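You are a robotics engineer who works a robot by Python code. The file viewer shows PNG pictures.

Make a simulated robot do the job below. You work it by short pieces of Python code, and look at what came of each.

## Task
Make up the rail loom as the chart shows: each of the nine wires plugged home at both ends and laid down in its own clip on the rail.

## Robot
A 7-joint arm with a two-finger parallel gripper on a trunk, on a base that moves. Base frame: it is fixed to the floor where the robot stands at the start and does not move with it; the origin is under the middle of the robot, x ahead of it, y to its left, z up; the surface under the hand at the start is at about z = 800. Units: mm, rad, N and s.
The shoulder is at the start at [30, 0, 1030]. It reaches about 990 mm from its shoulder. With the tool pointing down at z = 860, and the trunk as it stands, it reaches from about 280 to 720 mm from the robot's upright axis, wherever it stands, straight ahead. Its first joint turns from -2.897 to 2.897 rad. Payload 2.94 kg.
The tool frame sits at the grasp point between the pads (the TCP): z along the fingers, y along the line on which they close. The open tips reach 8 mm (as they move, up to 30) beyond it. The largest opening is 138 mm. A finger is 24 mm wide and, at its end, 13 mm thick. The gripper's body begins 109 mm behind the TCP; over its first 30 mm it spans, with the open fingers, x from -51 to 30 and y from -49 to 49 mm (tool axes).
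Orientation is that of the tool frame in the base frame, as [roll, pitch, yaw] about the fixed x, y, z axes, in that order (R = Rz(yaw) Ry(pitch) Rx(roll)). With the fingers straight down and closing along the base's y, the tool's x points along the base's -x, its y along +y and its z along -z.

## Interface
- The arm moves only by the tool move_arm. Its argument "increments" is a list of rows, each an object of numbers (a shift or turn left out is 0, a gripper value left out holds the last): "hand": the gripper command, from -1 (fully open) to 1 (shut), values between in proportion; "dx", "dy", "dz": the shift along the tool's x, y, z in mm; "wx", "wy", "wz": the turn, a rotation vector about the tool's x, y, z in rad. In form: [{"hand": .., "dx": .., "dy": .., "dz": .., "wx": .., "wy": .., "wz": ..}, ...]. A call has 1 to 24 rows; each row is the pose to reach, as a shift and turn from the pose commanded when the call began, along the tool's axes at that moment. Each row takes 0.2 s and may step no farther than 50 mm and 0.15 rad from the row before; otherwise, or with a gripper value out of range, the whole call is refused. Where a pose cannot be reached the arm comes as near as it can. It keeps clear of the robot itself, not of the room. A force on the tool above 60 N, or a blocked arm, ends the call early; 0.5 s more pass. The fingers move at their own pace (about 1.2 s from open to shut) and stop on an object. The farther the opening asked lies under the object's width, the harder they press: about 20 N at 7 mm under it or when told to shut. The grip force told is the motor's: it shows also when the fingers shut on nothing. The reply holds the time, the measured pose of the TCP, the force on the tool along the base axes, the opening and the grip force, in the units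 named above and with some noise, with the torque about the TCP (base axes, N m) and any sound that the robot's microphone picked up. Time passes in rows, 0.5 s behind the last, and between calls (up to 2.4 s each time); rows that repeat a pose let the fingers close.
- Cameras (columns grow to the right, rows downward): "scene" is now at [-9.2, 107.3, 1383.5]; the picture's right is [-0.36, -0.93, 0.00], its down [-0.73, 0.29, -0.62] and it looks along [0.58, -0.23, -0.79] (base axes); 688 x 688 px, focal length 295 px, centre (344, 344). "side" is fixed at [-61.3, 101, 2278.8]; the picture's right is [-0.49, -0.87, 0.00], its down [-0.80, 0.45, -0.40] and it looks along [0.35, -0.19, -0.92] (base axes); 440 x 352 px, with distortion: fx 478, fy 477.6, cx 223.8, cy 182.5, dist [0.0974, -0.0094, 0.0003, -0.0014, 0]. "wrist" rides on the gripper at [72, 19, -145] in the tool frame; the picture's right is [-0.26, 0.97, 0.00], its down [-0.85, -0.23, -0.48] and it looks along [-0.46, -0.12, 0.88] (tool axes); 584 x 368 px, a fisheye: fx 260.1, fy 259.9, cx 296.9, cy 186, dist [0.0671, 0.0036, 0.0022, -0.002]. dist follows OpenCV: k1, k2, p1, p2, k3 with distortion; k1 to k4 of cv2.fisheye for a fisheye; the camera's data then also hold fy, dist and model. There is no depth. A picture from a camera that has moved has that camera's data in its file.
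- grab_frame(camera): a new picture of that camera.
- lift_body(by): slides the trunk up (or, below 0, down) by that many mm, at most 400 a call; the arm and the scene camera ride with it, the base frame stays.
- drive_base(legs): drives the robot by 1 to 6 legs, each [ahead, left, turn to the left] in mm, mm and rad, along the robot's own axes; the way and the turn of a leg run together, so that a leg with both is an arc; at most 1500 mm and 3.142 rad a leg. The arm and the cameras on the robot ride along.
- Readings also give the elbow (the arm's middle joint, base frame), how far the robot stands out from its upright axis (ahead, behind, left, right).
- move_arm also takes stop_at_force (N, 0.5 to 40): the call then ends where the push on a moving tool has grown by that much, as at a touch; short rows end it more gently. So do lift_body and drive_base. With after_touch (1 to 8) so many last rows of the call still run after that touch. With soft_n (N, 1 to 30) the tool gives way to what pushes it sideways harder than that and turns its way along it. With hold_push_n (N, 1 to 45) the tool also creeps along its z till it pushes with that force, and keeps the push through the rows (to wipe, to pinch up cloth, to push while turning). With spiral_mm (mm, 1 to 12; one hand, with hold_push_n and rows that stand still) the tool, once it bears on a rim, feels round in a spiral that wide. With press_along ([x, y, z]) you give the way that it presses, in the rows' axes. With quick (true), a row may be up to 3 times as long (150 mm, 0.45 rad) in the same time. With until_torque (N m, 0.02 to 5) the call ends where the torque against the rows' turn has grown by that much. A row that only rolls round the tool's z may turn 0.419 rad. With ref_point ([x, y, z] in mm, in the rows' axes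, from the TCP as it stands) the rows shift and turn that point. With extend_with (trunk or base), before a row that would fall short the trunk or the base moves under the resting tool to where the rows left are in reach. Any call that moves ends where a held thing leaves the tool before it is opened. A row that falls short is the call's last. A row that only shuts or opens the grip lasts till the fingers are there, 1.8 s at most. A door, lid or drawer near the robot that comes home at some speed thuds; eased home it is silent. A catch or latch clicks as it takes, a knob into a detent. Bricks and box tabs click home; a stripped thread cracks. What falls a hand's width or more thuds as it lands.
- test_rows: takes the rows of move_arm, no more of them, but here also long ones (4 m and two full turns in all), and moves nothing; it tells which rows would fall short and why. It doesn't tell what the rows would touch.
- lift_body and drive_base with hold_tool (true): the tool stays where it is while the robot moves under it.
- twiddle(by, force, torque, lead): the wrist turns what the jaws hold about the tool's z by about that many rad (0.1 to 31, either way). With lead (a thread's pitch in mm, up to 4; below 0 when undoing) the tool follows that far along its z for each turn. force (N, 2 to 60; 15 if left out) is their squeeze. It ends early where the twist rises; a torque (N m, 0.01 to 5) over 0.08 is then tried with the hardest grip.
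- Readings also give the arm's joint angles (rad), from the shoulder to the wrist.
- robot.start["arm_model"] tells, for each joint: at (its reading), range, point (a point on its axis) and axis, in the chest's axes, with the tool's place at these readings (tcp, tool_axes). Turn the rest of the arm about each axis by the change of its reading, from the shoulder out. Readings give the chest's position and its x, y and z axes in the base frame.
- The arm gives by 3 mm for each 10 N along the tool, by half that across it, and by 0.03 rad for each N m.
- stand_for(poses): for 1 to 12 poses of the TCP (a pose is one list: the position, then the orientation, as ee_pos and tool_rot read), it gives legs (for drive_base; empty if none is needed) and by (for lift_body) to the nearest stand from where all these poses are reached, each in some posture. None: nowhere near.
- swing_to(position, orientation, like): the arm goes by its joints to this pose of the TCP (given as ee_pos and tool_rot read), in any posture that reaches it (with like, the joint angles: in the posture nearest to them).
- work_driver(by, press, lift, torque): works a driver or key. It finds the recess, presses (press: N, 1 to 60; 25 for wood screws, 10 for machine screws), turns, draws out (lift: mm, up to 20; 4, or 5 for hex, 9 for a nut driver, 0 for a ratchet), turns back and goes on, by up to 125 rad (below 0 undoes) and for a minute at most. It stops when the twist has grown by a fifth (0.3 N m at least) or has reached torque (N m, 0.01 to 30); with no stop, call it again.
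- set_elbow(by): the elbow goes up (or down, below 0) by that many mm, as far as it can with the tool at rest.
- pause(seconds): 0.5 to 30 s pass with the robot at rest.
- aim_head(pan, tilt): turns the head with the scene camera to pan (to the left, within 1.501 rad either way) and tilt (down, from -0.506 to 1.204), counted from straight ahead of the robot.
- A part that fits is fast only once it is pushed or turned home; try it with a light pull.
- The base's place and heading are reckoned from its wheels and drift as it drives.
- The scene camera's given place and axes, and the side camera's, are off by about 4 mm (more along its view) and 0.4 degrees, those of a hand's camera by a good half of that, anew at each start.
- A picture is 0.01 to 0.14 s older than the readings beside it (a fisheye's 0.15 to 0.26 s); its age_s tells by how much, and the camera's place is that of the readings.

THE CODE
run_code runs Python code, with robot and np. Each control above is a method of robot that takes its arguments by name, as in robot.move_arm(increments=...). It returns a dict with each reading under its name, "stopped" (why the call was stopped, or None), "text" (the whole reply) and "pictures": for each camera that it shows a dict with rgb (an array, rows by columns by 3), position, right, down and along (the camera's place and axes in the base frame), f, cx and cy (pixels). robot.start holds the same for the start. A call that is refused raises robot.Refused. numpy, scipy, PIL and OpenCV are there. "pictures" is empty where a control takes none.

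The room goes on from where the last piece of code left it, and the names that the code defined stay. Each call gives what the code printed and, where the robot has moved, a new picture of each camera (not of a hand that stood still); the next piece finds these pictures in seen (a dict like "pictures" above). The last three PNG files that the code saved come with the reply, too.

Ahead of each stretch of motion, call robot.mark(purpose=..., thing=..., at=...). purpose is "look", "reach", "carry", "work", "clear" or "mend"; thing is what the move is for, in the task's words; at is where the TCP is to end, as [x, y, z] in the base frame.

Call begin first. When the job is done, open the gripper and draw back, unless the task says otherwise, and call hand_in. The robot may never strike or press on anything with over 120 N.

Request:
begin()

```text
The code runs in /workdir/runs/start0.
clock: 0.0
ee_pos: [265.2, -318.8, 1097.8]
tool_rot: [-3.141, -0.001, 3.141]
ft_force: [-0.1, 0.3, 0.6]
wrist_torque: [-0.02, -0.01, 0.0]
width: 138.0
finger_force: 0.1
joint angles: [1.028, 0.026, 0.096, 1.695, -0.003, 1.421, -0.932]
elbow: [54.9, -37.6, 1389.8]
trunk travel left (down, up): [-250.0, 204.0]
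robot x, y, heading: [-0.7, 1.5, 0.004]
stands out: [316.0, 283.0, 283.0, 411.0]
chest position: [-0.0, -1.0, 1030.2]
chest axes: [[1.0, 0.0, 0.0], [0.0, 1.0, 0.0], [0.0, 0.0, 1.0]]
head pan, tilt: [-0.374, 0.906]
at 0 s; pictures: scene, wrist, side
```

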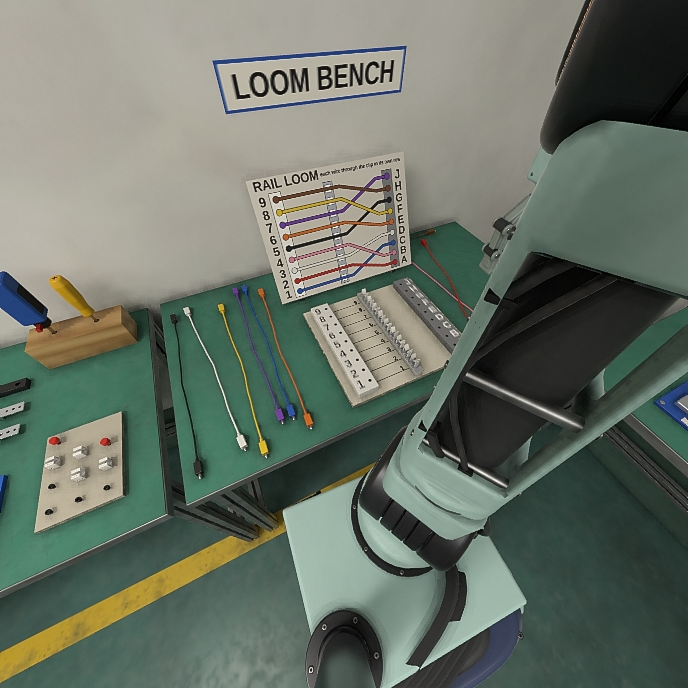

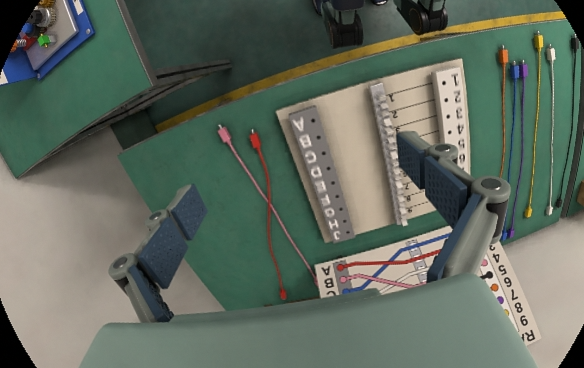

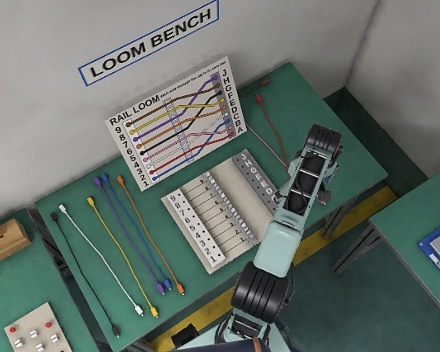

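```python
import cv2, os
from PIL import Image
print(robot.start.keys())
print(robot.start['arm_model'])
for k,p in robot.start['pictures'].items():
    print(k,{a:(b if a!='rgb' else b.shape) for a,b in p.items()})
def crop(p,x0,y0,x1,y1,s,name):
    im=p['rgb'] if isinstance(p,dict) else p
    c=cv2.resize(im[y0:y1,x0:x1],None,fx=s,fy=s,interpolation=cv2.INTER_CUBIC)
    Image.fromarray(c).save(name)
P=robot.start['pictures']
crop(P['scene'],235,140,435,315,6,'a.png')
crop(P['scene'],150,210,500,500,4,'b.png')
crop(P['wrist'],180,10,584,330,3,'c.png')
print(os.getcwd())
```

```text
dict_keys(['stopped', 'text', 'clock', 'ee_pos', 'tool_rot', 'ft_force', 'wrist_torque', 'width', 'finger_force', 'joint angles', 'elbow', 'trunk travel left (down, up)', 'robot x, y, heading', 'stands out', 'chest position', 'chest axes', 'head pan, tilt', 'pictures', 'arm_model'])
{'at': [1.02852, 0.02653, 0.09652, 1.69454, -0.00297, 1.42052, -0.93148], 'range': [[-2.86234, 2.86234], [-1.46608, 2.05949], [-2.56563, 2.56563], [0.03491, 2.56563], [-2.86234, 2.86234], [-2.00713, 2.00713], [-3.00197, 3.00197]], 'point': [[30.0, 0.0, -140.0], [30.0, 0.0, 0.0], [31.5, -2.5, 108.0], [55.3, -35.7, 359.0], [124.4, -128.7, 376.0], [264.8, -317.5, 340.4], [264.8, -317.6, 270.4]], 'axis': [[0.0, 0.0, -1.0], [0.8565, 0.5161, 0.0], [0.0137, -0.0228, 0.9996], [0.8028, 0.5963, 0.0026], [0.5899, -0.7935, -0.1496], [0.8025, 0.5966, -0.0004], [-0.0002, -0.0004, -1.0]], 'slides': [False, False, False, False, False, False, False], 'tcp': [264.7, -317.7, 68.4], 'tool_axes': [[-1.0, 0.0, 0.0002], [0.0, 1.0, -0.0004], [-0.0002, -0.0004, -1.0]]}
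scene {'position': array([  -9.2,  107.3, 1383.5]), 'right': array([-0.3644, -0.9312,  0.    ]), 'down': array([-0.7324,  0.2866, -0.6177]), 'along': array([ 0.5752, -0.2251, -0.7864]), 'f': 295.1, 'cx': 344.0, 'cy': 344.0, 'age_s': 0.017, 'rgb': (688, 688, 3)}
wrist {'position': array([ 193.2, -296.7, 1241.2]), 'right': array([0.2621, 0.9651, 0.    ]), 'down': array([ 0.8486, -0.2305,  0.4762]), 'along': array([ 0.4596, -0.1247, -0.8793]), 'f': 260.1, 'cx': 296.9, 'cy': 186.0, 'fy': 259.9, 'dist': array([ 0.0671,  0.0036,  0.0022, -0.002 ]), 'model': 'fisheye', 'age_s': 0.171, 'rgb': (368, 584, 3)}
side {'position': array([ -61.3,  101. , 2278.8]), 'right': array([-0.4882, -0.8727,  0.    ]), 'down': array([-0.8016,  0.4484, -0.3954]), 'along': array([ 0.3451, -0.1931, -0.9185]), 'f': 478.0, 'cx': 223.8, 'cy': 182.5, 'fy': 477.6, 'dist': array([ 0.0974, -0.0094,  0.0003, -0.0014,  0.    ]), 'model': 'radial', 'age_s': 0.078, 'rgb': (352, 440, 3)}
/workdir/runs/start0
at 0 s; pictures: a.png, b.png, c.png
```

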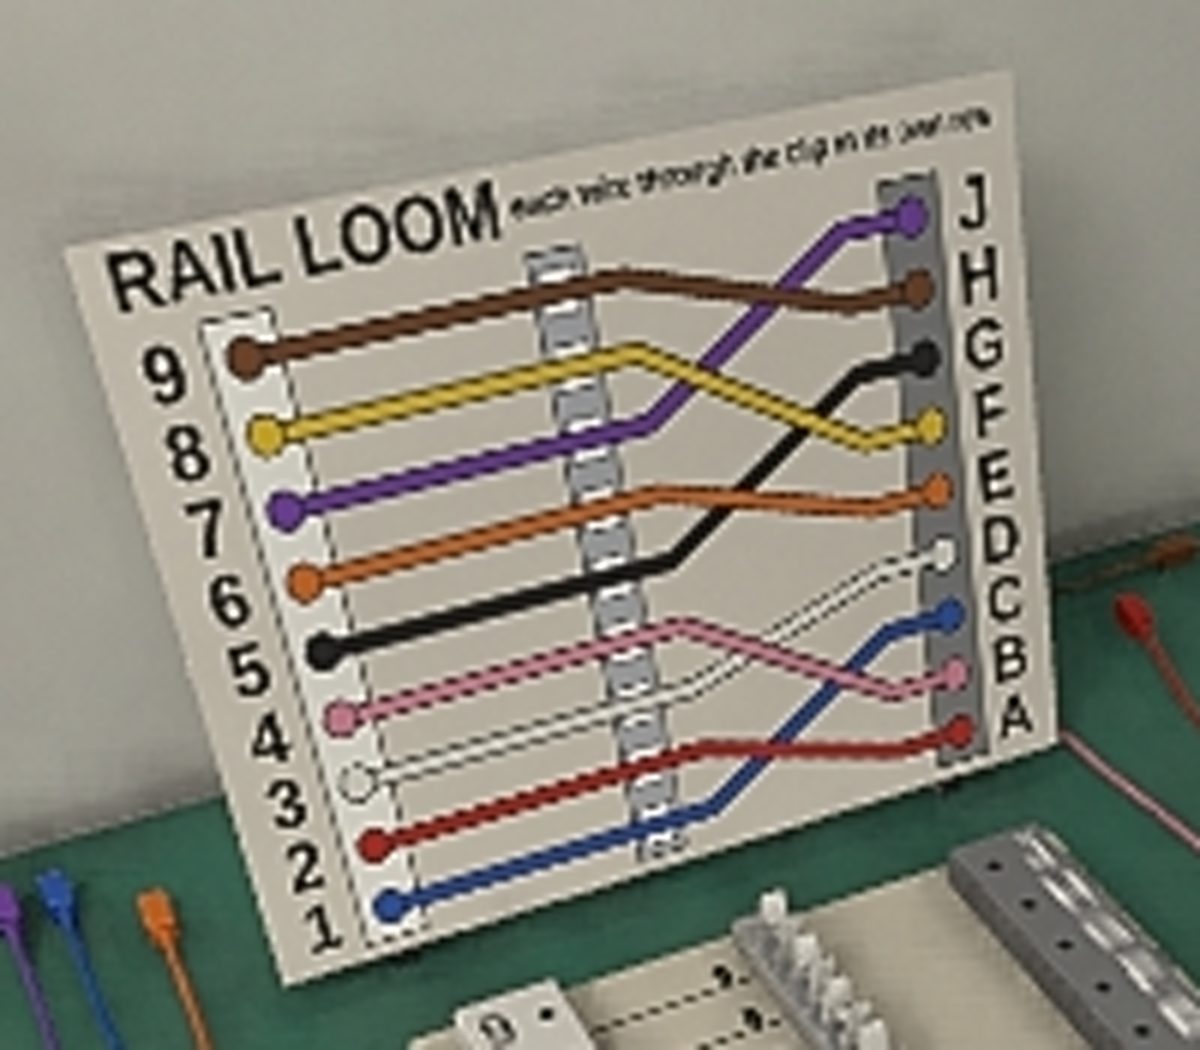

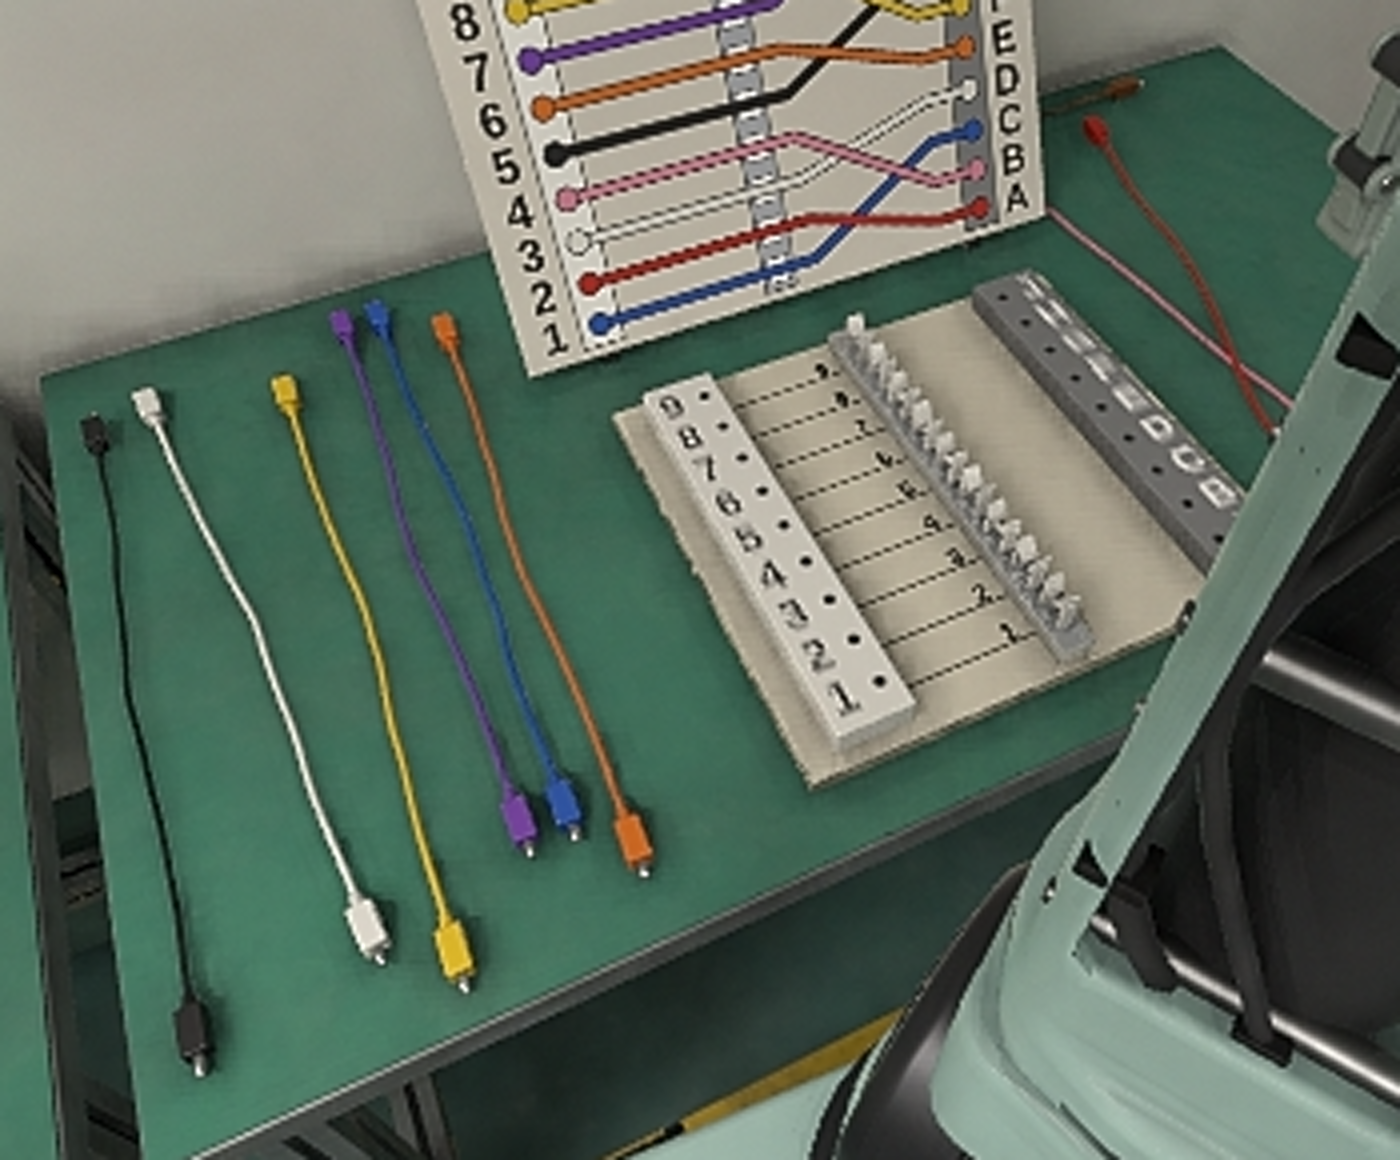

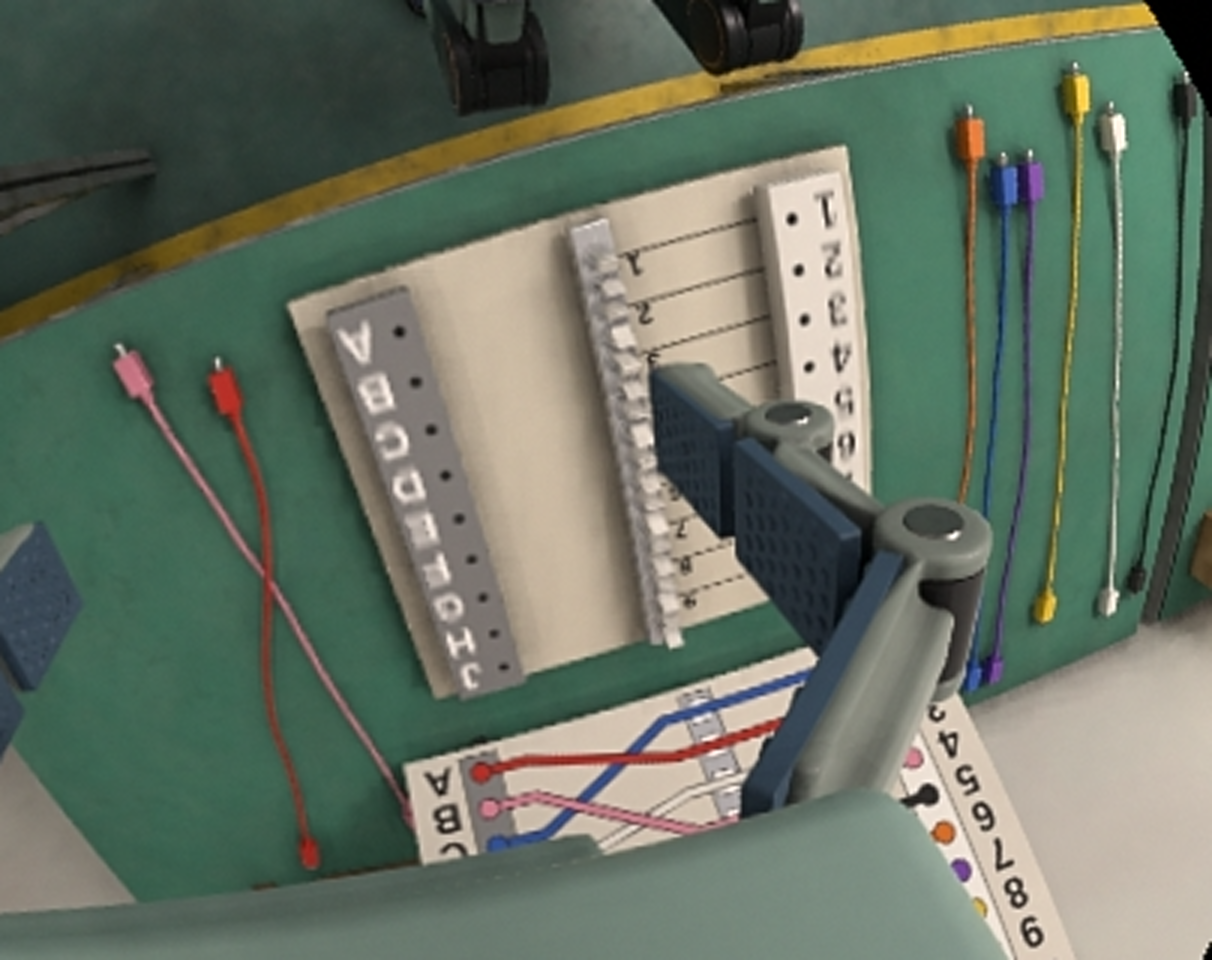

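```python
from scipy.spatial.transform import Rotation as Rot
np.set_printoptions(precision=2,suppress=True,linewidth=160)
def camR(p): return np.array([p['right'],p['down'],p['along']],float)
def proj(p,X):
    X=np.atleast_2d(np.array(X,float)); c=(X-p['position'])@camR(p).T
    m=p.get('model'); fx=p['f']; fy=p.get('fy',fx)
    if m=='fisheye':
        r=np.hypot(c[:,0],c[:,1]); th=np.arctan2(r,c[:,2]); k=p['dist']
        td=th*(1+k[0]*th**2+k[1]*th**4+k[2]*th**6+k[3]*th**8)
        s=td/np.maximum(r,1e-9); x=c[:,0]*s; y=c[:,1]*s
    else:
        x=c[:,0]/c[:,2]; y=c[:,1]/c[:,2]
        if m=='radial':
            k=p['dist']; r2=x*x+y*y; q=1+k[0]*r2+k[1]*r2**2+k[4]*r2**3
            x,y=x*q+2*k[2]*x*y+k[3]*(r2+2*x*x), y*q+k[2]*(r2+2*y*y)+2*k[3]*x*y
    return np.c_[fx*x+p['cx'],fy*y+p['cy']]
def ray(p,uv):
    uv=np.atleast_2d(np.array(uv,float)); m=p.get('model'); fx=p['f']; fy=p.get('fy',fx)
    x=(uv[:,0]-p['cx'])/fx; y=(uv[:,1]-p['cy'])/fy
    if m=='fisheye':
        td=np.hypot(x,y); th=td.copy(); k=p['dist']
        for i in range(20): th=td/(1+k[0]*th**2+k[1]*th**4+k[2]*th**6+k[3]*th**8)
        s=np.sin(th)/np.maximum(td,1e-9); c=np.c_[x*s,y*s,np.cos(th)]
    else:
        if m=='radial':
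            K=np.array([[fx,0,p['cx']],[0,fy,p['cy']],[0,0,1]])
            u=cv2.undistortPoints(uv.reshape(-1,1,2),K,np.array(p['dist'])).reshape(-1,2); x,y=u[:,0],u[:,1]
        c=np.c_[x,y,np.ones(len(x))]
    d=c@camR(p); return d/np.linalg.norm(d,axis=1)[:,None]
def onz(p,uv,z):
    d=ray(p,uv); t=(z-p['position'][2])/d[:,2]; return np.squeeze(p['position']+d*t[:,None])
def tri(obs):
    A=np.zeros((3,3));b=np.zeros(3)
    for p,uv in obs:
        d=ray(p,uv)[0]; M=np.eye(3)-np.outer(d,d); A+=M; b+=M@p['position']
    X=np.linalg.solve(A,b)
    return X,[np.round(proj(p,X)[0]-uv,1) for p,uv in obs]
def ortho(p,z,xr,yr,s,name=None,grid=50):
    # up = +x, left = +y
    xs=np.arange(xr[1],xr[0],-1/s); ys=np.arange(yr[1],yr[0],-1/s)
    Y,X=np.meshgrid(ys,xs); uv=proj(p,np.c_[X.ravel(),Y.ravel(),np.full(X.size,z)]).astype(np.float32)
    im=cv2.remap(p['rgb'],uv[:,0].reshape(X.shape),uv[:,1].reshape(X.shape),cv2.INTER_CUBIC)
    if grid:
        o=im.copy()
        for x in np.arange(np.ceil(xr[0]/grid)*grid,xr[1],grid):
            r=int(round((xr[1]-x)*s)); cv2.line(o,(0,r),(im.shape[1],r),(0,255,255),1); cv2.putText(im,str(int(x)),(2,r-2),0,0.45,(255,255,0),1);cv2.putText(o,str(int(x)),(2,r-2),0,0.45,(255,255,0),1)
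        for y in np.arange(np.ceil(yr[0]/grid)*grid,yr[1],grid):
            c=int(round((yr[1]-y)*s)); cv2.line(o,(c,0),(c,im.shape[0]),(0,255,255),1); cv2.putText(im,str(int(y)),(c+2,12),0,0.45,(255,255,0),1);cv2.putText(o,str(int(y)),(c+2,12),0,0.45,(255,255,0),1)
        im=cv2.addWeighted(im,0.75,o,0.25,0)
    if name: Image.fromarray(im).save(name)
    return im
S0,W0,D0=P['scene'],P['wrist'],P['side']
ortho(S0,800,(200,800),(-700,450),1.3,'a.png')
ortho(W0,800,(200,800),(-700,450),1.3,'b.png')
ortho(D0,800,(200,800),(-700,450),1.3,'c.png')
def cp(x0,y0,s,u,v): return (x0+(u+.5)/s-.5,y0+(v+.5)/s-.5)
for a,b in [((880,681),(792,218)),((853,639),(798,270)),((829,599),(805,319)),((806,561),(808,367)),((1003,297),(504,666)),((1025,323),(494,633)),((1187,503),(416,382)),((632,841),(970,138)),((455,952),(1076,96)),((811,783),(846,147))]:
    print(tri([(S0,cp(150,210,4,*a)),(W0,cp(180,10,3,*b))]))
```

```text
(array([284.37, -67.94, 826.77]), [array([0. , 0.1]), array([0.1, 0.1])])
(array([315.44, -65.66, 825.29]), [array([0.1, 0.1]), array([0.2, 0.2])])
(array([345.11, -63.44, 826.35]), [array([0.1, 0.1]), array([0.1, 0.2])])
(array([376.08, -61.84, 825.11]), [array([0.1, 0.1]), array([0.1, 0.2])])
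(array([ 543.21, -282.85,  824.41]), [array([0.2, 0.4]), array([0.3, 0.6])])
(array([ 514.05, -284.88,  823.44]), [array([0.2, 0.4]), array([0.3, 0.6])])
(array([ 330.86, -296.51,  826.17]), [array([0.3, 0.3]), array([0.4, 0.5])])
(array([257.46,  84.69, 799.81]), [array([-0., -0.]), array([0., 0.])])
(array([235.57, 183.5 , 798.75]), [array([-0.4, -0.6]), array([-0.3, -0.6])])
(array([252.35, -14.2 , 804.04]), [array([-0.1, -0.1]), array([-0. , -0.1])])
at 0 s; pictures: a.png, b.png, c.png
```

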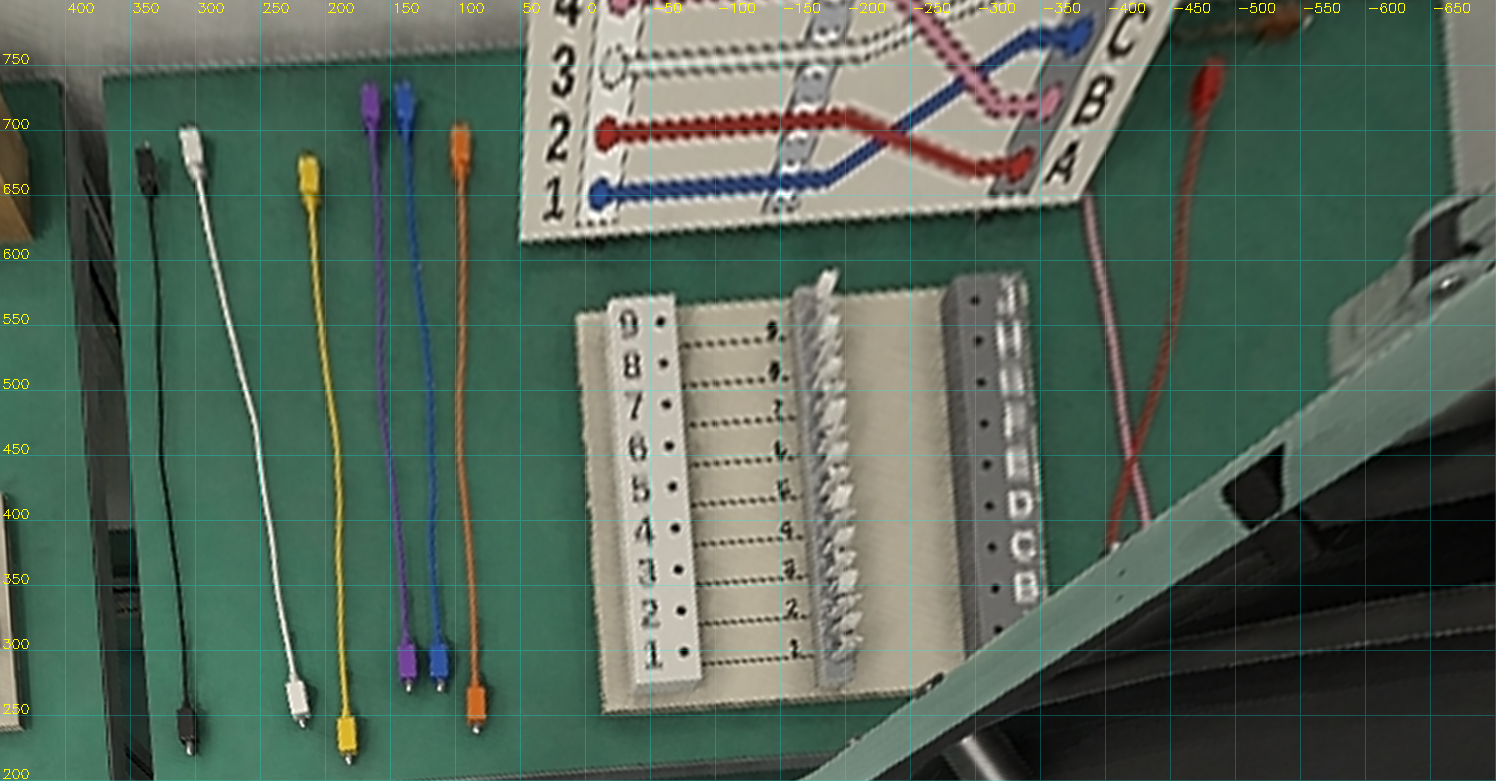

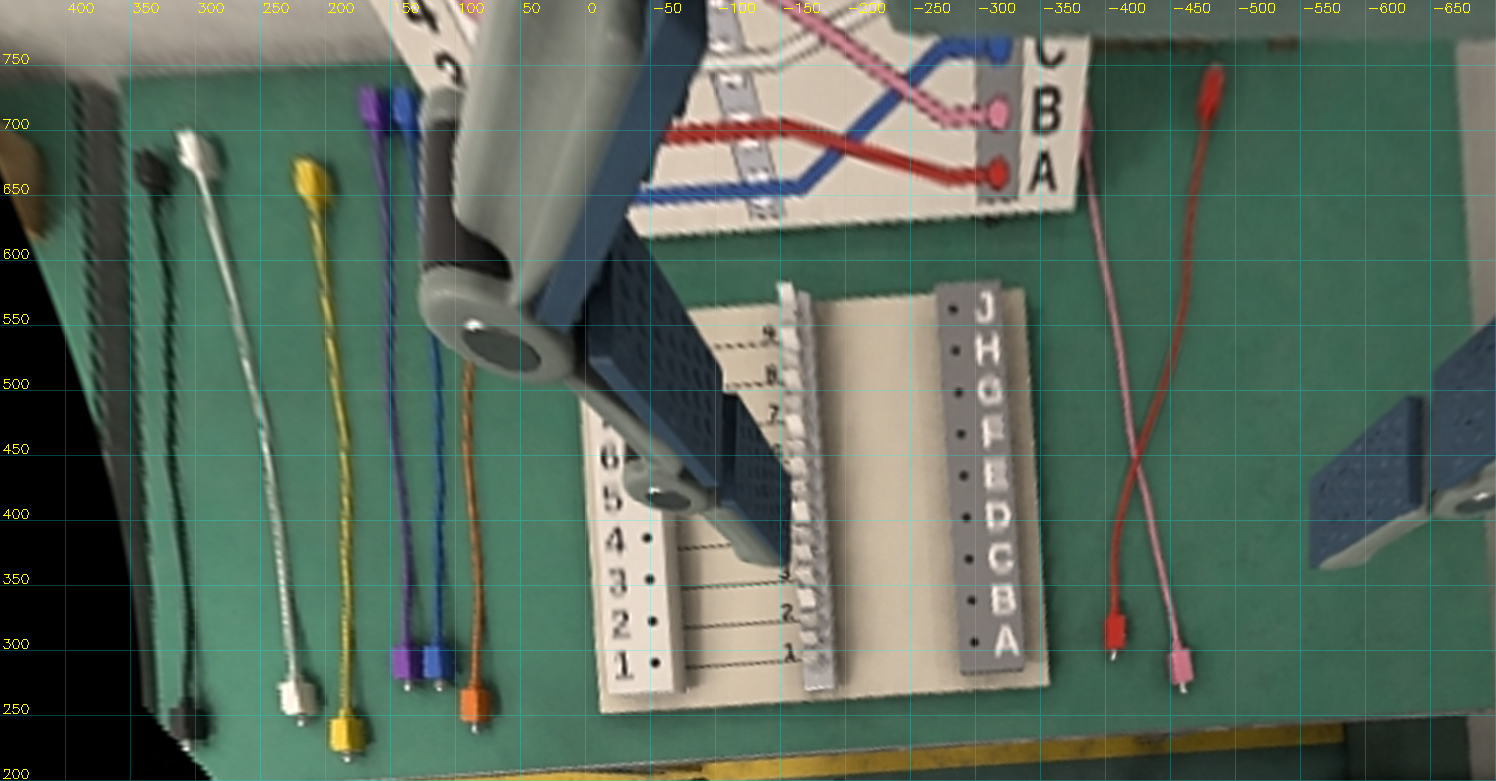

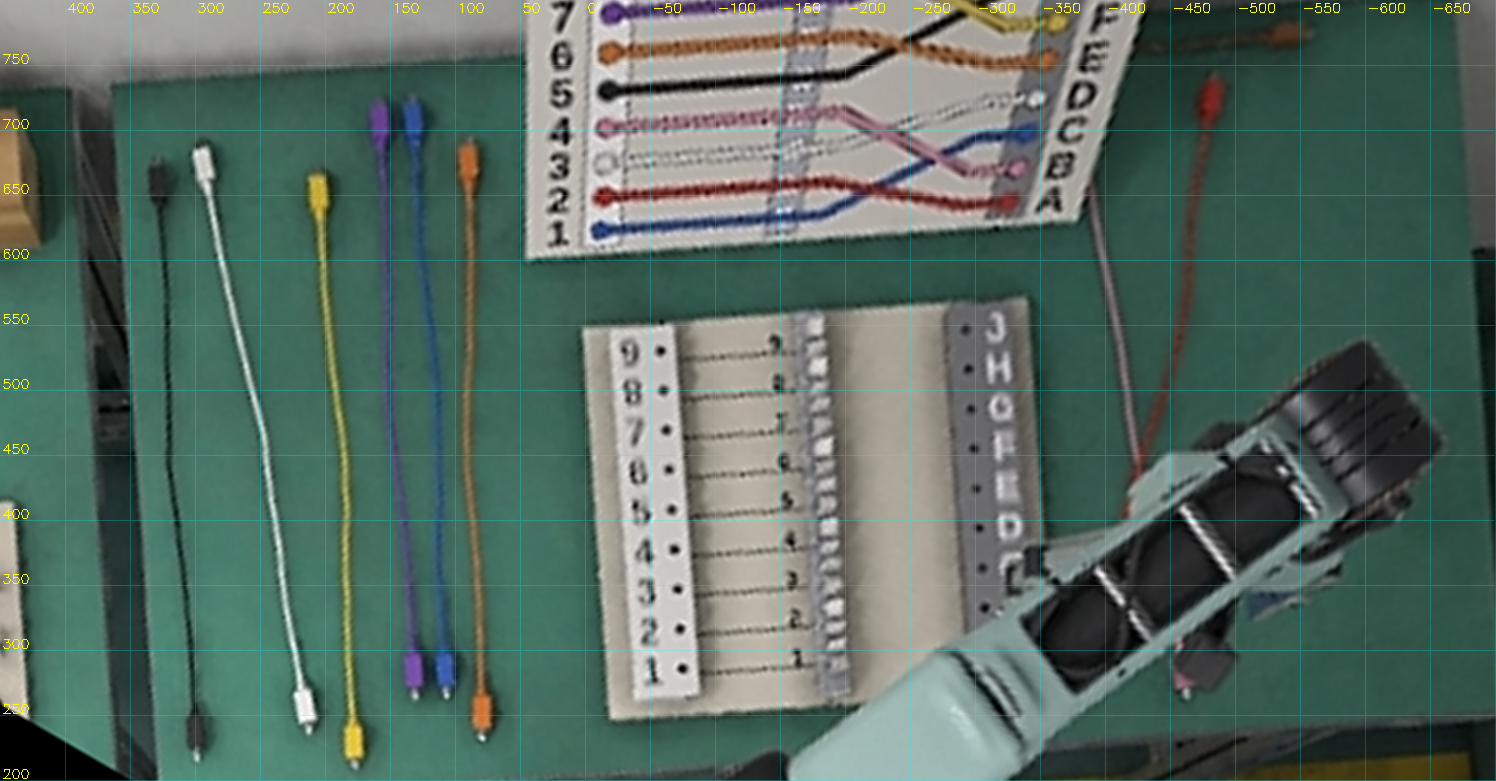

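```python
import time
def avg(cam,n=6):
    ps=[robot.grab_frame(camera=cam) for i in range(n)]
    ps=[q['pictures'][cam] if 'pictures' in q else q for q in ps]
    p=dict(ps[-1]); p['rgb']=np.mean([q['rgb'].astype(float) for q in ps],0).round().astype(np.uint8); return p
r=robot.grab_frame(camera='scene'); print(r.keys()); print(r.get('text'))
S0=avg('scene'); W0=avg('wrist'); D0=avg('side')
crop(S0,345,280,435,385,11,'a.png')
crop(W0,350,70,440,235,7,'b.png')
crop(D0,90,40,400,290,4,'c.png')
```

```text
dict_keys(['stopped', 'text', 'taken', 'pictures'])
taken
at 0 s; pictures: a.png, b.png, c.png
```

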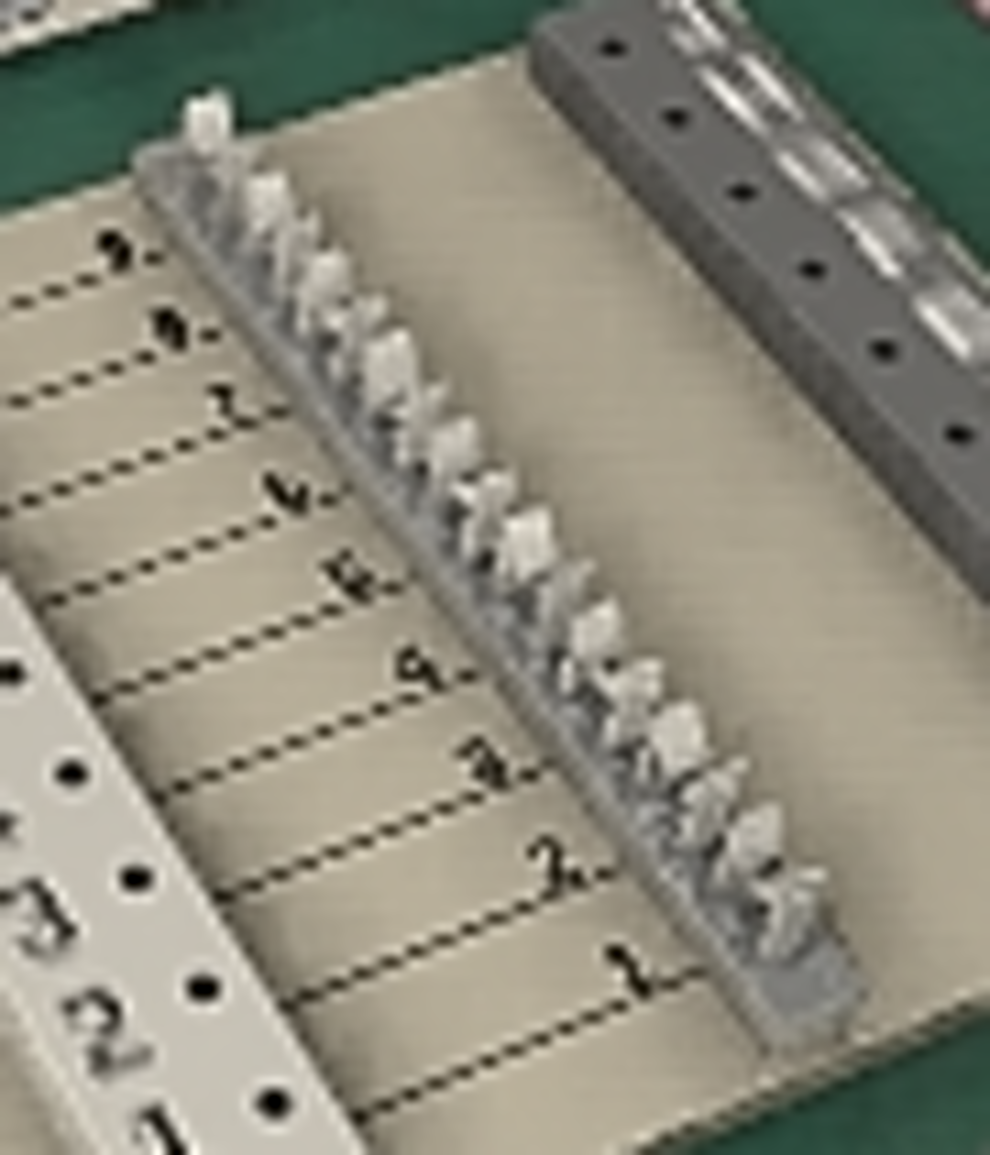

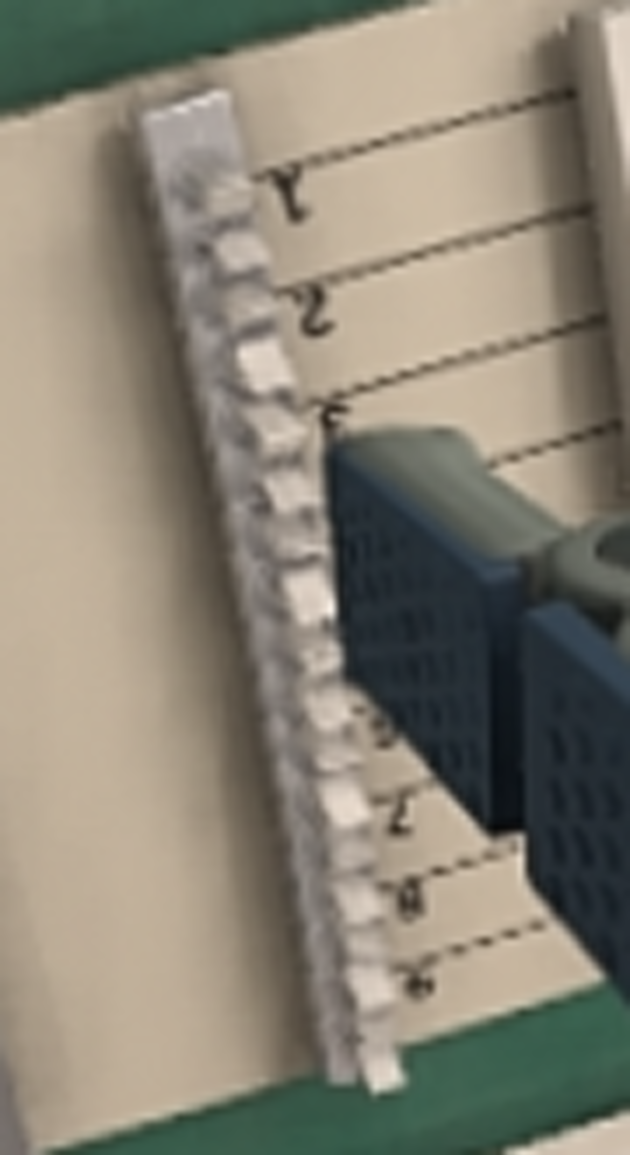

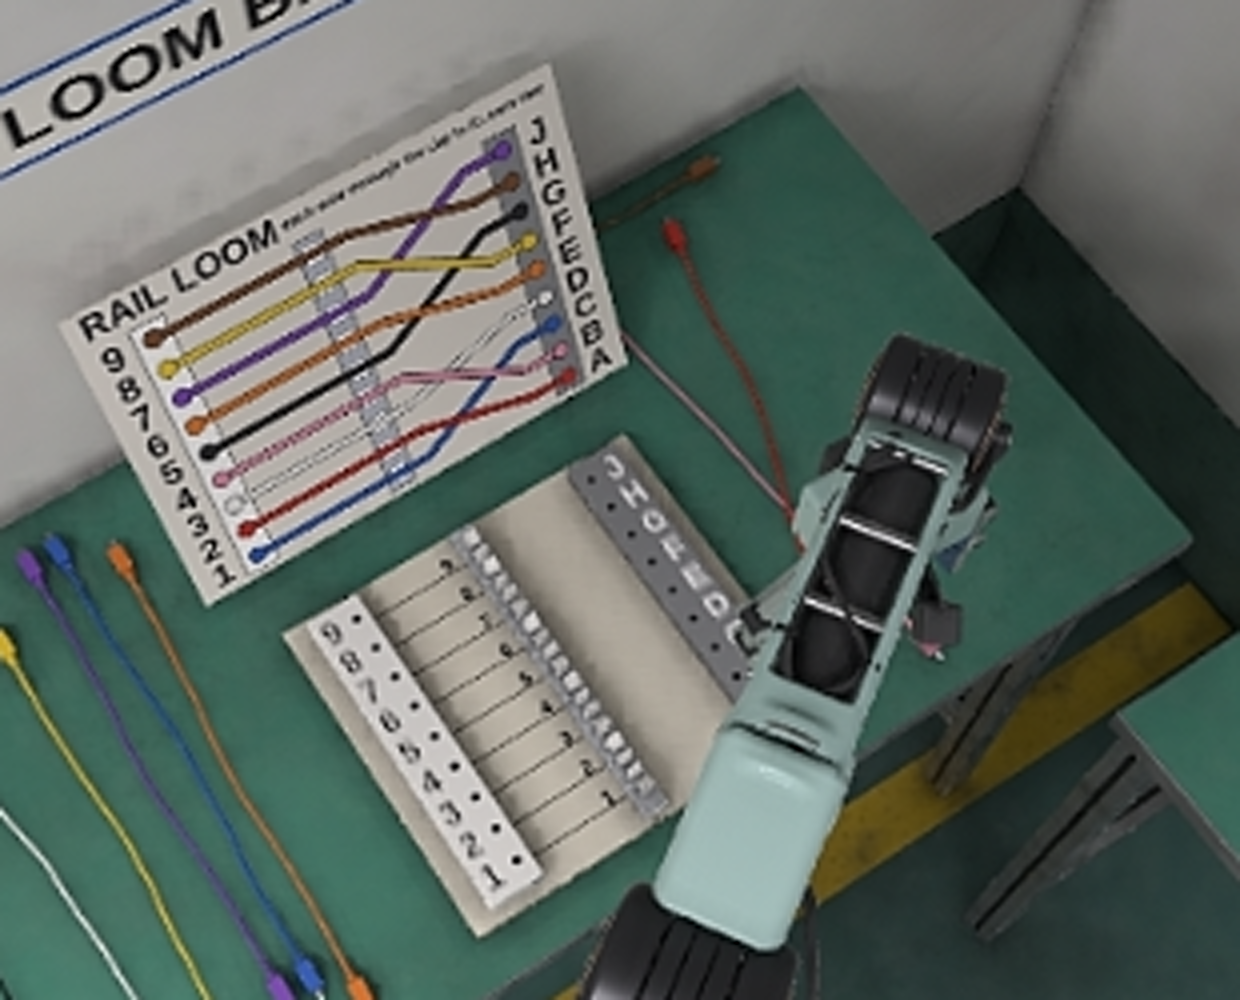

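```python
sA=lambda u,v:cp(235,140,6,u,v); dC=lambda u,v:cp(90,40,4,u,v); wC=lambda u,v:cp(180,10,3,u,v); sB=lambda u,v:cp(150,210,4,u,v)
print('chart TL',tri([(S0,sA(66,248)),(D0,dC(60,322))]))
print('chart TR',tri([(S0,sA(1011,70)),(D0,dC(550,64))]))
print('chart BL',tri([(S0,sA(285,988)),(D0,dC(208,606))]))
print('chart BR',tri([(S0,sA(1057,741)),(D0,dC(628,362)),(W0,wC(404,763))]))
print('clip9 top',tri([(S0,cp(345,280,11,205,98)),(W0,cp(350,70,7,388,1088))]))
print('table far right',onz(S0,sB(1220,45),797),onz(D0,dC(799,86),797),'far left',onz(S0,sB(42,376),797))
print('wall foot',onz(D0,dC(1018,188),0),onz(D0,dC(935,238),0))
print('brown',onz(S0,sB(1125,91),802),onz(D0,dC(703,168),802))
AM=robot.start['arm_model']; Q0=np.array(AM['at']); QR=np.array(AM['range']); PT=np.array(AM['point']); AX=np.array(AM['axis']); AX/=np.linalg.norm(AX,axis=1)[:,None]
def fk(q,chest=np.array([0,0,1030.])):
    R=np.eye(3); t=np.zeros(3); pts=[]; axs=[]
    for i in range(7):
        pts.append(R@PT[i]+t+chest); axs.append(R@AX[i])
        Ri=Rot.from_rotvec(AX[i]*(q[i]-Q0[i])).as_matrix()
        t=t+R@(PT[i]-Ri@PT[i]); R=R@Ri
    return R@np.array(AM['tcp'])+t+chest, R@np.array(AM['tool_axes']).T, np.array(pts), np.array(axs)
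def ik(p,R,q,chest=np.array([0,0,1030.]),n=150,qn=None):
    q=np.array(q,float)
    for i in range(n):
        pp,RR,pts,axs=fk(q,chest)
        e=np.r_[(p-pp)/300,Rot.from_matrix(R@RR.T).as_rotvec()]
        J=np.r_[np.cross(axs,pp-pts).T/300,axs.T]
        Jp=J.T@np.linalg.inv(J@J.T+1e-3*np.eye(6))
        mid=QR.mean(1); half=(QR[:,1]-QR[:,0])/2
        g=-0.05*((q-mid)/half)**5; g[2]-=0.03*q[2]
        dq=Jp@e+(np.eye(7)-Jp@J)@g
        q=np.clip(q+dq*min(1,0.3/max(1e-9,np.abs(dq).max())),QR[:,0],QR[:,1])
    return q,np.linalg.norm(e[:3])*300,np.linalg.norm(e[3:]),pts
Z=np.array([0,0,1.])
def hd(deg): return np.array([np.cos(np.radians(deg)),np.sin(np.radians(deg)),0])
def Rcam(az,tilt):
    # camera (tool +x) toward azimuth az; tilt>0: fingers point toward az (pick), tilt<0: hand leans toward az (insert)
    h=hd(az); t=np.radians(tilt); z=h*np.sin(t)-Z*np.cos(t); x=h*np.cos(t)+Z*np.sin(t)
    return np.c_[x,np.cross(z,x),z]
for nm,p,R in [('pick blue',[300,115,820],Rcam(180,45)),('pick blk',[255,305,820],Rcam(180,45)),('pick red',[325,-408,820],Rcam(180,45)),('ins1',[284,-50,855],Rcam(94,-45)),('ins9',[528,-35,855],Rcam(94,-45)),('insA',[300,-315,855],Rcam(274,-45)),('insJ',[543,-300,855],Rcam(274,-45)),('pick2',[290,50,820],Rcam(94,45)),('pickfar',[690,140,820],Rcam(0,45)),('pickfar',[700,-470,820],Rcam(0,45)),('clip1',[290,-150,850],Rcam(94,0)),('clip1',[290,-200,850],Rcam(274,0))]:
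    for ch in [(0,0,1030),(0,0,1130),(-120,-100,1080)]:
        q,e,er,pts=ik(np.array(p,float),R,Q0,np.array(ch,float)); print(nm,ch,q,round(e,1),round(er,3),'elb',pts[3].round(),'wr',pts[5].round())
```

```text
chart TL (array([ 720.78,   55.64, 1088.46]), [array([ 1.5, -0.2]), array([-1.1,  0.4])])
chart TR (array([ 751.54, -361.41, 1085.58]), [array([1.4, 0.1]), array([-1.2, -0.1])])
chart BL (array([592.27,  48.73, 819.44]), [array([ 1.4, -0.3]), array([-1.1,  0.4])])
chart BR (array([ 628.36, -371.99,  811.63]), [array([1.6, 0.8]), array([-1.1, -0.3]), array([0.4, 0.5])])
clip9 top (array([ 545.78, -166.52,  842.74]), [array([0.1, 0.3]), array([0.2, 0.4])])
table far right [ 816.37 -662.34  797.  ] [ 808.87 -668.49  797.  ] far left [744.9  371.28 797.  ]
wall foot [  977.24 -1256.17     0.  ] [  965.78 -1109.92     0.  ]
brown [ 774.51 -531.96  802.  ] [ 771.95 -540.72  802.  ]
pick blue (0, 0, 1030) [-0.17  0.69  0.1   1.87  0.13  1.35  0.19] 0.0 0.0 elb [ 282.   46. 1285.] wr [ 492.  115. 1012.]
pick blue (0, 0, 1130) [-0.15  0.93  0.12  1.82  0.1   1.17  0.19] 0.0 0.0 elb [ 334.   50. 1319.] wr [ 492.  115. 1012.]
pick blue (-120, -100, 1080) [-0.3   1.09  0.1   1.2   0.18  1.59  0.31] 0.0 0.0 elb [ 229.    1. 1216.] wr [ 492.  115. 1012.]
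pick blk (0, 0, 1030) [-0.52  0.77  0.15  1.71  0.35  1.33  0.46] 0.0 0.0 elb [ 267.  140. 1265.] wr [ 447.  305. 1012.]
pick blk (0, 0, 1130) [-0.5   0.99  0.17  1.66  0.32  1.18  0.42] 0.0 0.0 elb [ 307.  159. 1300.] wr [ 447.  305. 1012.]
pick blk (-120, -100, 1080) [-0.59  1.26  0.14  0.84  0.33  1.68  0.6 ] 0.0 0.0 elb [ 201.  100. 1157.] wr [ 447.  305. 1012.]
pick red (0, 0, 1030) [ 0.65  1.04 -0.09  1.13 -0.41  1.6  -0.59] 0.0 0.0 elb [ 289. -201. 1182.] wr [ 517. -408. 1012.]
pick red (0, 0, 1130) [ 0.67  1.23 -0.06  1.07 -0.42  1.5  -0.53] 0.0 0.0 elb [ 304. -218. 1218.] wr [ 517. -408. 1012.]
pick red (-120, -100, 1080) [ 0.44  1.29 -0.07  0.76 -0.27  1.79 -0.45] 0.0 0.0 elb [ 230. -254. 1146.] wr [ 517. -408. 1012.]
ins1 (0, 0, 1030) [ 1.38 -1.19  1.64  2.53  0.61  0.77  1.24] 0.0 0.0 elb [   0.  335. 1163.] wr [ 271.  142. 1047.]
ins1 (0, 0, 1130) [ 1.49 -1.36  1.97  2.49  0.97  0.66  1.18] 0.0 0.0 elb [  33.  356. 1193.] wr [ 271.  142. 1047.]
ins1 (-120, -100, 1080) [ 1.59 -1.41  1.77  2.02  0.71  1.04  1.38] 0.0 0.0 elb [ -51.  256. 1131.] wr [ 271.  142. 1047.]
ins9 (0, 0, 1030) [-0.38  0.68 -0.09  1.74 -0.81  1.1   2.33] 0.0 0.0 elb [ 267.   91. 1288.] wr [ 515.  157. 1047.]
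ins9 (0, 0, 1130) [-0.43  0.9  -0.16  1.72 -0.81  0.95  2.45] 0.0 0.0 elb [ 307.  121. 1329.] wr [ 515.  157. 1047.]
ins9 (-120, -100, 1080) [-0.45  1.14 -0.1   0.99 -0.66  1.37  2.15] 0.0 0.0 elb [ 219.   45. 1201.] wr [ 515.  157. 1047.]
insA (0, 0, 1030) [ 1.32  0.88  0.41  1.43  0.07  1.57 -2.6 ] 0.0 0.0 elb [ 116. -285. 1236.] wr [ 313. -507. 1047.]
insA (0, 0, 1130) [ 1.34  1.08  0.44  1.4  -0.02  1.42 -2.6 ] 0.0 0.0 elb [ 120. -320. 1274.] wr [ 313. -507. 1047.]
insA (-120, -100, 1080) [ 1.03  0.94  0.37  1.46  0.23  1.36 -2.47] 0.0 0.0 elb [  80. -360. 1265.] wr [ 313. -507. 1047.]
insJ (0, 0, 1030) [ 0.76  1.49  0.16  0.12  0.43  2.01 -2.24] 7.7 0.011 elb [ 289. -249. 1071.] wr [ 548. -486. 1048.]
insJ (0, 0, 1130) [ 0.77  1.52  0.1   0.34  0.43  1.86 -2.37] 12.8 0.009 elb [ 291. -241. 1062.] wr [ 545. -484. 1049.]
insJ (-120, -100, 1080) [ 0.56  1.6   0.24  0.03  0.4   1.93 -2.08] 41.5 0.034 elb [ 215. -295. 1089.] wr [ 515. -473. 1050.]
pick2 (0, 0, 1030) [0.53 0.44 0.05 2.44 0.82 0.93 0.3 ] 0.0 0.0 elb [ 190.  -92. 1341.] wr [ 303. -142. 1012.]
pick2 (0, 0, 1130) [0.6  0.78 0.12 2.37 0.95 0.71 0.06] 0.0 0.0 elb [ 262. -154. 1361.] wr [ 303. -142. 1012.]
pick2 (-120, -100, 1080) [0.21 0.7  0.12 2.14 1.06 0.82 0.44] 0.0 0.0 elb [ 162. -150. 1334.] wr [ 303. -142. 1012.]
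pickfar (0, 0, 1030) [-0.15  0.72  0.18  1.83 -2.12  0.34 -0.88] 0.0 0.0 elb [ 289.   45. 1279.] wr [ 498.  140. 1012.]
pickfar (0, 0, 1130) [-0.07  0.96  0.28  1.77 -2.41  0.5  -0.67] 0.0 0.0 elb [ 343.   32. 1309.] wr [ 498.  140. 1012.]
pickfar (-120, -100, 1080) [-0.33  1.13  0.1   1.12 -1.21  0.35 -1.74] 0.0 0.0 elb [ 230.   14. 1203.] wr [ 498.  140. 1012.]
pickfar (0, 0, 1030) [ 1.22  1.65  1.68  0.89 -1.4   0.87 -3.  ] 0.3 0.572 elb [ 187. -325. 1004.] wr [ 507. -469. 1012.]
pickfar (0, 0, 1130) [ 1.18  1.8   1.66  0.81 -1.42  0.77 -3.  ] 0.4 0.685 elb [ 195. -312. 1052.] wr [ 507. -469. 1012.]
pickfar (-120, -100, 1080) [ 0.8   1.68  1.59  0.5  -1.33  0.75 -3.  ] 0.8 0.585 elb [ 184. -333. 1043.] wr [ 507. -469. 1012.]
clip1 (0, 0, 1030) [ 0.56  0.09  0.03  2.42 -0.01  0.63  0.98] 0.0 0.0 elb [  88.  -35. 1385.] wr [ 290. -150. 1122.]
clip1 (0, 0, 1130) [ 0.57  0.4   0.05  2.47 -0.07  0.28  1.04] 0.0 0.0 elb [ 175.  -91. 1449.] wr [ 290. -150. 1122.]
clip1 (-120, -100, 1080) [ 0.17  0.39  0.04  2.19 -0.03  0.56  1.4 ] 0.0 0.0 elb [  76. -127. 1400.] wr [ 290. -150. 1122.]
clip1 (0, 0, 1030) [ 0.76  0.16  0.11  2.34 -0.03  0.65 -2.27] 0.0 0.0 elb [  97.  -59. 1380.] wr [ 290. -200. 1122.]
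clip1 (0, 0, 1130) [ 0.87  0.45  0.24  2.38 -0.31  0.34 -2.01] 0.0 0.0 elb [ 155. -137. 1441.] wr [ 290. -200. 1122.]
clip1 (-120, -100, 1080) [ 0.38  0.41  0.14  2.16 -0.1   0.58 -1.81] 0.0 0.0 elb [  74. -160. 1397.] wr [ 290. -200. 1122.]
at 0 s; pictures: none, as the robot has not moved
```

```python
ch=np.array([-45,-160,1030.])
for nm,p,R in [('pick blk',[255,305,820],Rcam(180,45)),('pick red',[325,-408,820],Rcam(180,45)),('ins1',[284,-50,855],Rcam(94,-45)),('ins9',[528,-35,855],Rcam(94,-45)),('insA',[300,-315,855],Rcam(274,-45)),('insJ',[543,-300,855],Rcam(274,-45)),('insJ hi',[543,-300,1050],Rcam(274,-45)),('pick2',[290,50,820],Rcam(94,45)),('pick2',[300,-400,820],Rcam(274,45)),('clip9',[535,-150,850],Rcam(94,0))]:
    q,e,er,pts=ik(np.array(p,float),R,Q0,ch); print(nm,q,round(e,1),round(er,3),'elb',pts[3].round(),'wr',pts[5].round())
print('right table corner',onz(W0,(155,85),797),onz(D0,dC(1112,716),797),onz(D0,dC(978,938),0))
robot.mark(purpose='reach',thing='rail loom board',at=[220,-479,1098])
r=robot.drive_base(legs=[[-45,-160,0]]); print(r['text'])
r=robot.aim_head(pan=-0.05,tilt=0.85); print(r['text'])
```

```text
pick blk [-0.71  1.11  0.16  1.    0.4   1.61  0.72] 0.0 0.0 elb [ 237.   65. 1160.] wr [ 447.  305. 1012.]
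pick red [ 0.41  0.91 -0.04  1.4  -0.28  1.56 -0.34] 0.0 0.0 elb [ 265. -283. 1223.] wr [ 517. -408. 1012.]
ins1 [ 1.31 -1.34  1.66  2.09  0.61  1.22  1.5 ] 0.0 0.0 elb [ -72.  188. 1110.] wr [ 271.  142. 1047.]
ins9 [-0.62  0.94 -0.14  1.24 -0.59  1.4   2.25] 0.0 0.0 elb [ 241.   15. 1216.] wr [ 515.  157. 1047.]
insA [ 1.11  0.65  0.38  1.87  0.3   1.27 -2.55] 0.0 0.0 elb [ 104. -373. 1297.] wr [ 313. -507. 1047.]
insJ [ 0.63  1.08  0.24  0.96  0.44  1.56 -2.22] 0.0 0.0 elb [ 258. -351. 1170.] wr [ 556. -492. 1047.]
insJ hi [ 0.61  0.94  0.25  0.66  0.51  1.92 -1.97] 0.0 0.0 elb [ 245. -331. 1215.] wr [ 556. -492. 1242.]
pick2 [0.04 0.45 0.11 2.41 1.26 0.79 0.41] 0.0 0.0 elb [ 174. -164. 1338.] wr [ 303. -142. 1012.]
pick2 [ 0.18  0.44  0.03  2.45 -1.54  0.77 -0.37] 0.0 0.0 elb [ 165. -192. 1342.] wr [ 287. -208. 1012.]
clip9 [-0.01  0.65  0.02  1.54 -0.01  0.95  1.53] 0.0 0.0 elb [ 230. -158. 1296.] wr [ 535. -150. 1122.]
right table corner [ 161.45 -550.03  797.  ] [ 156.33 -555.4   797.  ] [ 123.81 -604.6     0.  ]
clock: 2.1
ee_pos: [221.6, -472.1, 1098.0]
tool_rot: [-3.141, 0.0, -3.138]
ft_force: [-0.1, -0.5, -0.5]
wrist_torque: [-0.03, 0.0, -0.02]
width: 138.0
finger_force: 0.1
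joint angles: [1.028, 0.026, 0.096, 1.695, -0.003, 1.421, -0.932]
elbow: [11.4, -189.0, 1388.5]
trunk travel left (down, up): [-250.0, 204.0]
robot x, y, heading: [-41.1, -151.6, -0.001]
stands out: [316.0, 283.0, 283.0, 410.0]
chest position: [-43.7, -154.2, 1029.4]
chest axes: [[1.0, 0.0031, 0.0], [-0.0031, 1.0, -0.0002], [0.0, 0.0002, 1.0]]
head pan, tilt: [-0.374, 0.906]
clock: 3.3
ee_pos: [221.5, -472.6, 1097.9]
tool_rot: [-3.141, 0.0, -3.138]
ft_force: [0.6, 0.4, 0.5]
wrist_torque: [-0.01, -0.04, 0.0]
width: 138.0
finger_force: 0.1
joint angles: [1.028, 0.026, 0.096, 1.695, -0.003, 1.421, -0.932]
elbow: [11.4, -189.0, 1388.5]
trunk travel left (down, up): [-250.0, 204.0]
robot x, y, heading: [-41.2, -152.0, -0.001]
stands out: [316.0, 283.0, 283.0, 411.0]
chest position: [-43.8, -154.7, 1029.4]
chest axes: [[1.0, 0.0031, 0.0], [-0.0031, 1.0, 0.0], [0.0, 0.0, 1.0]]
head pan, tilt: [-0.052, 0.85]
at 3 s; pictures: scene, wrist, side
```

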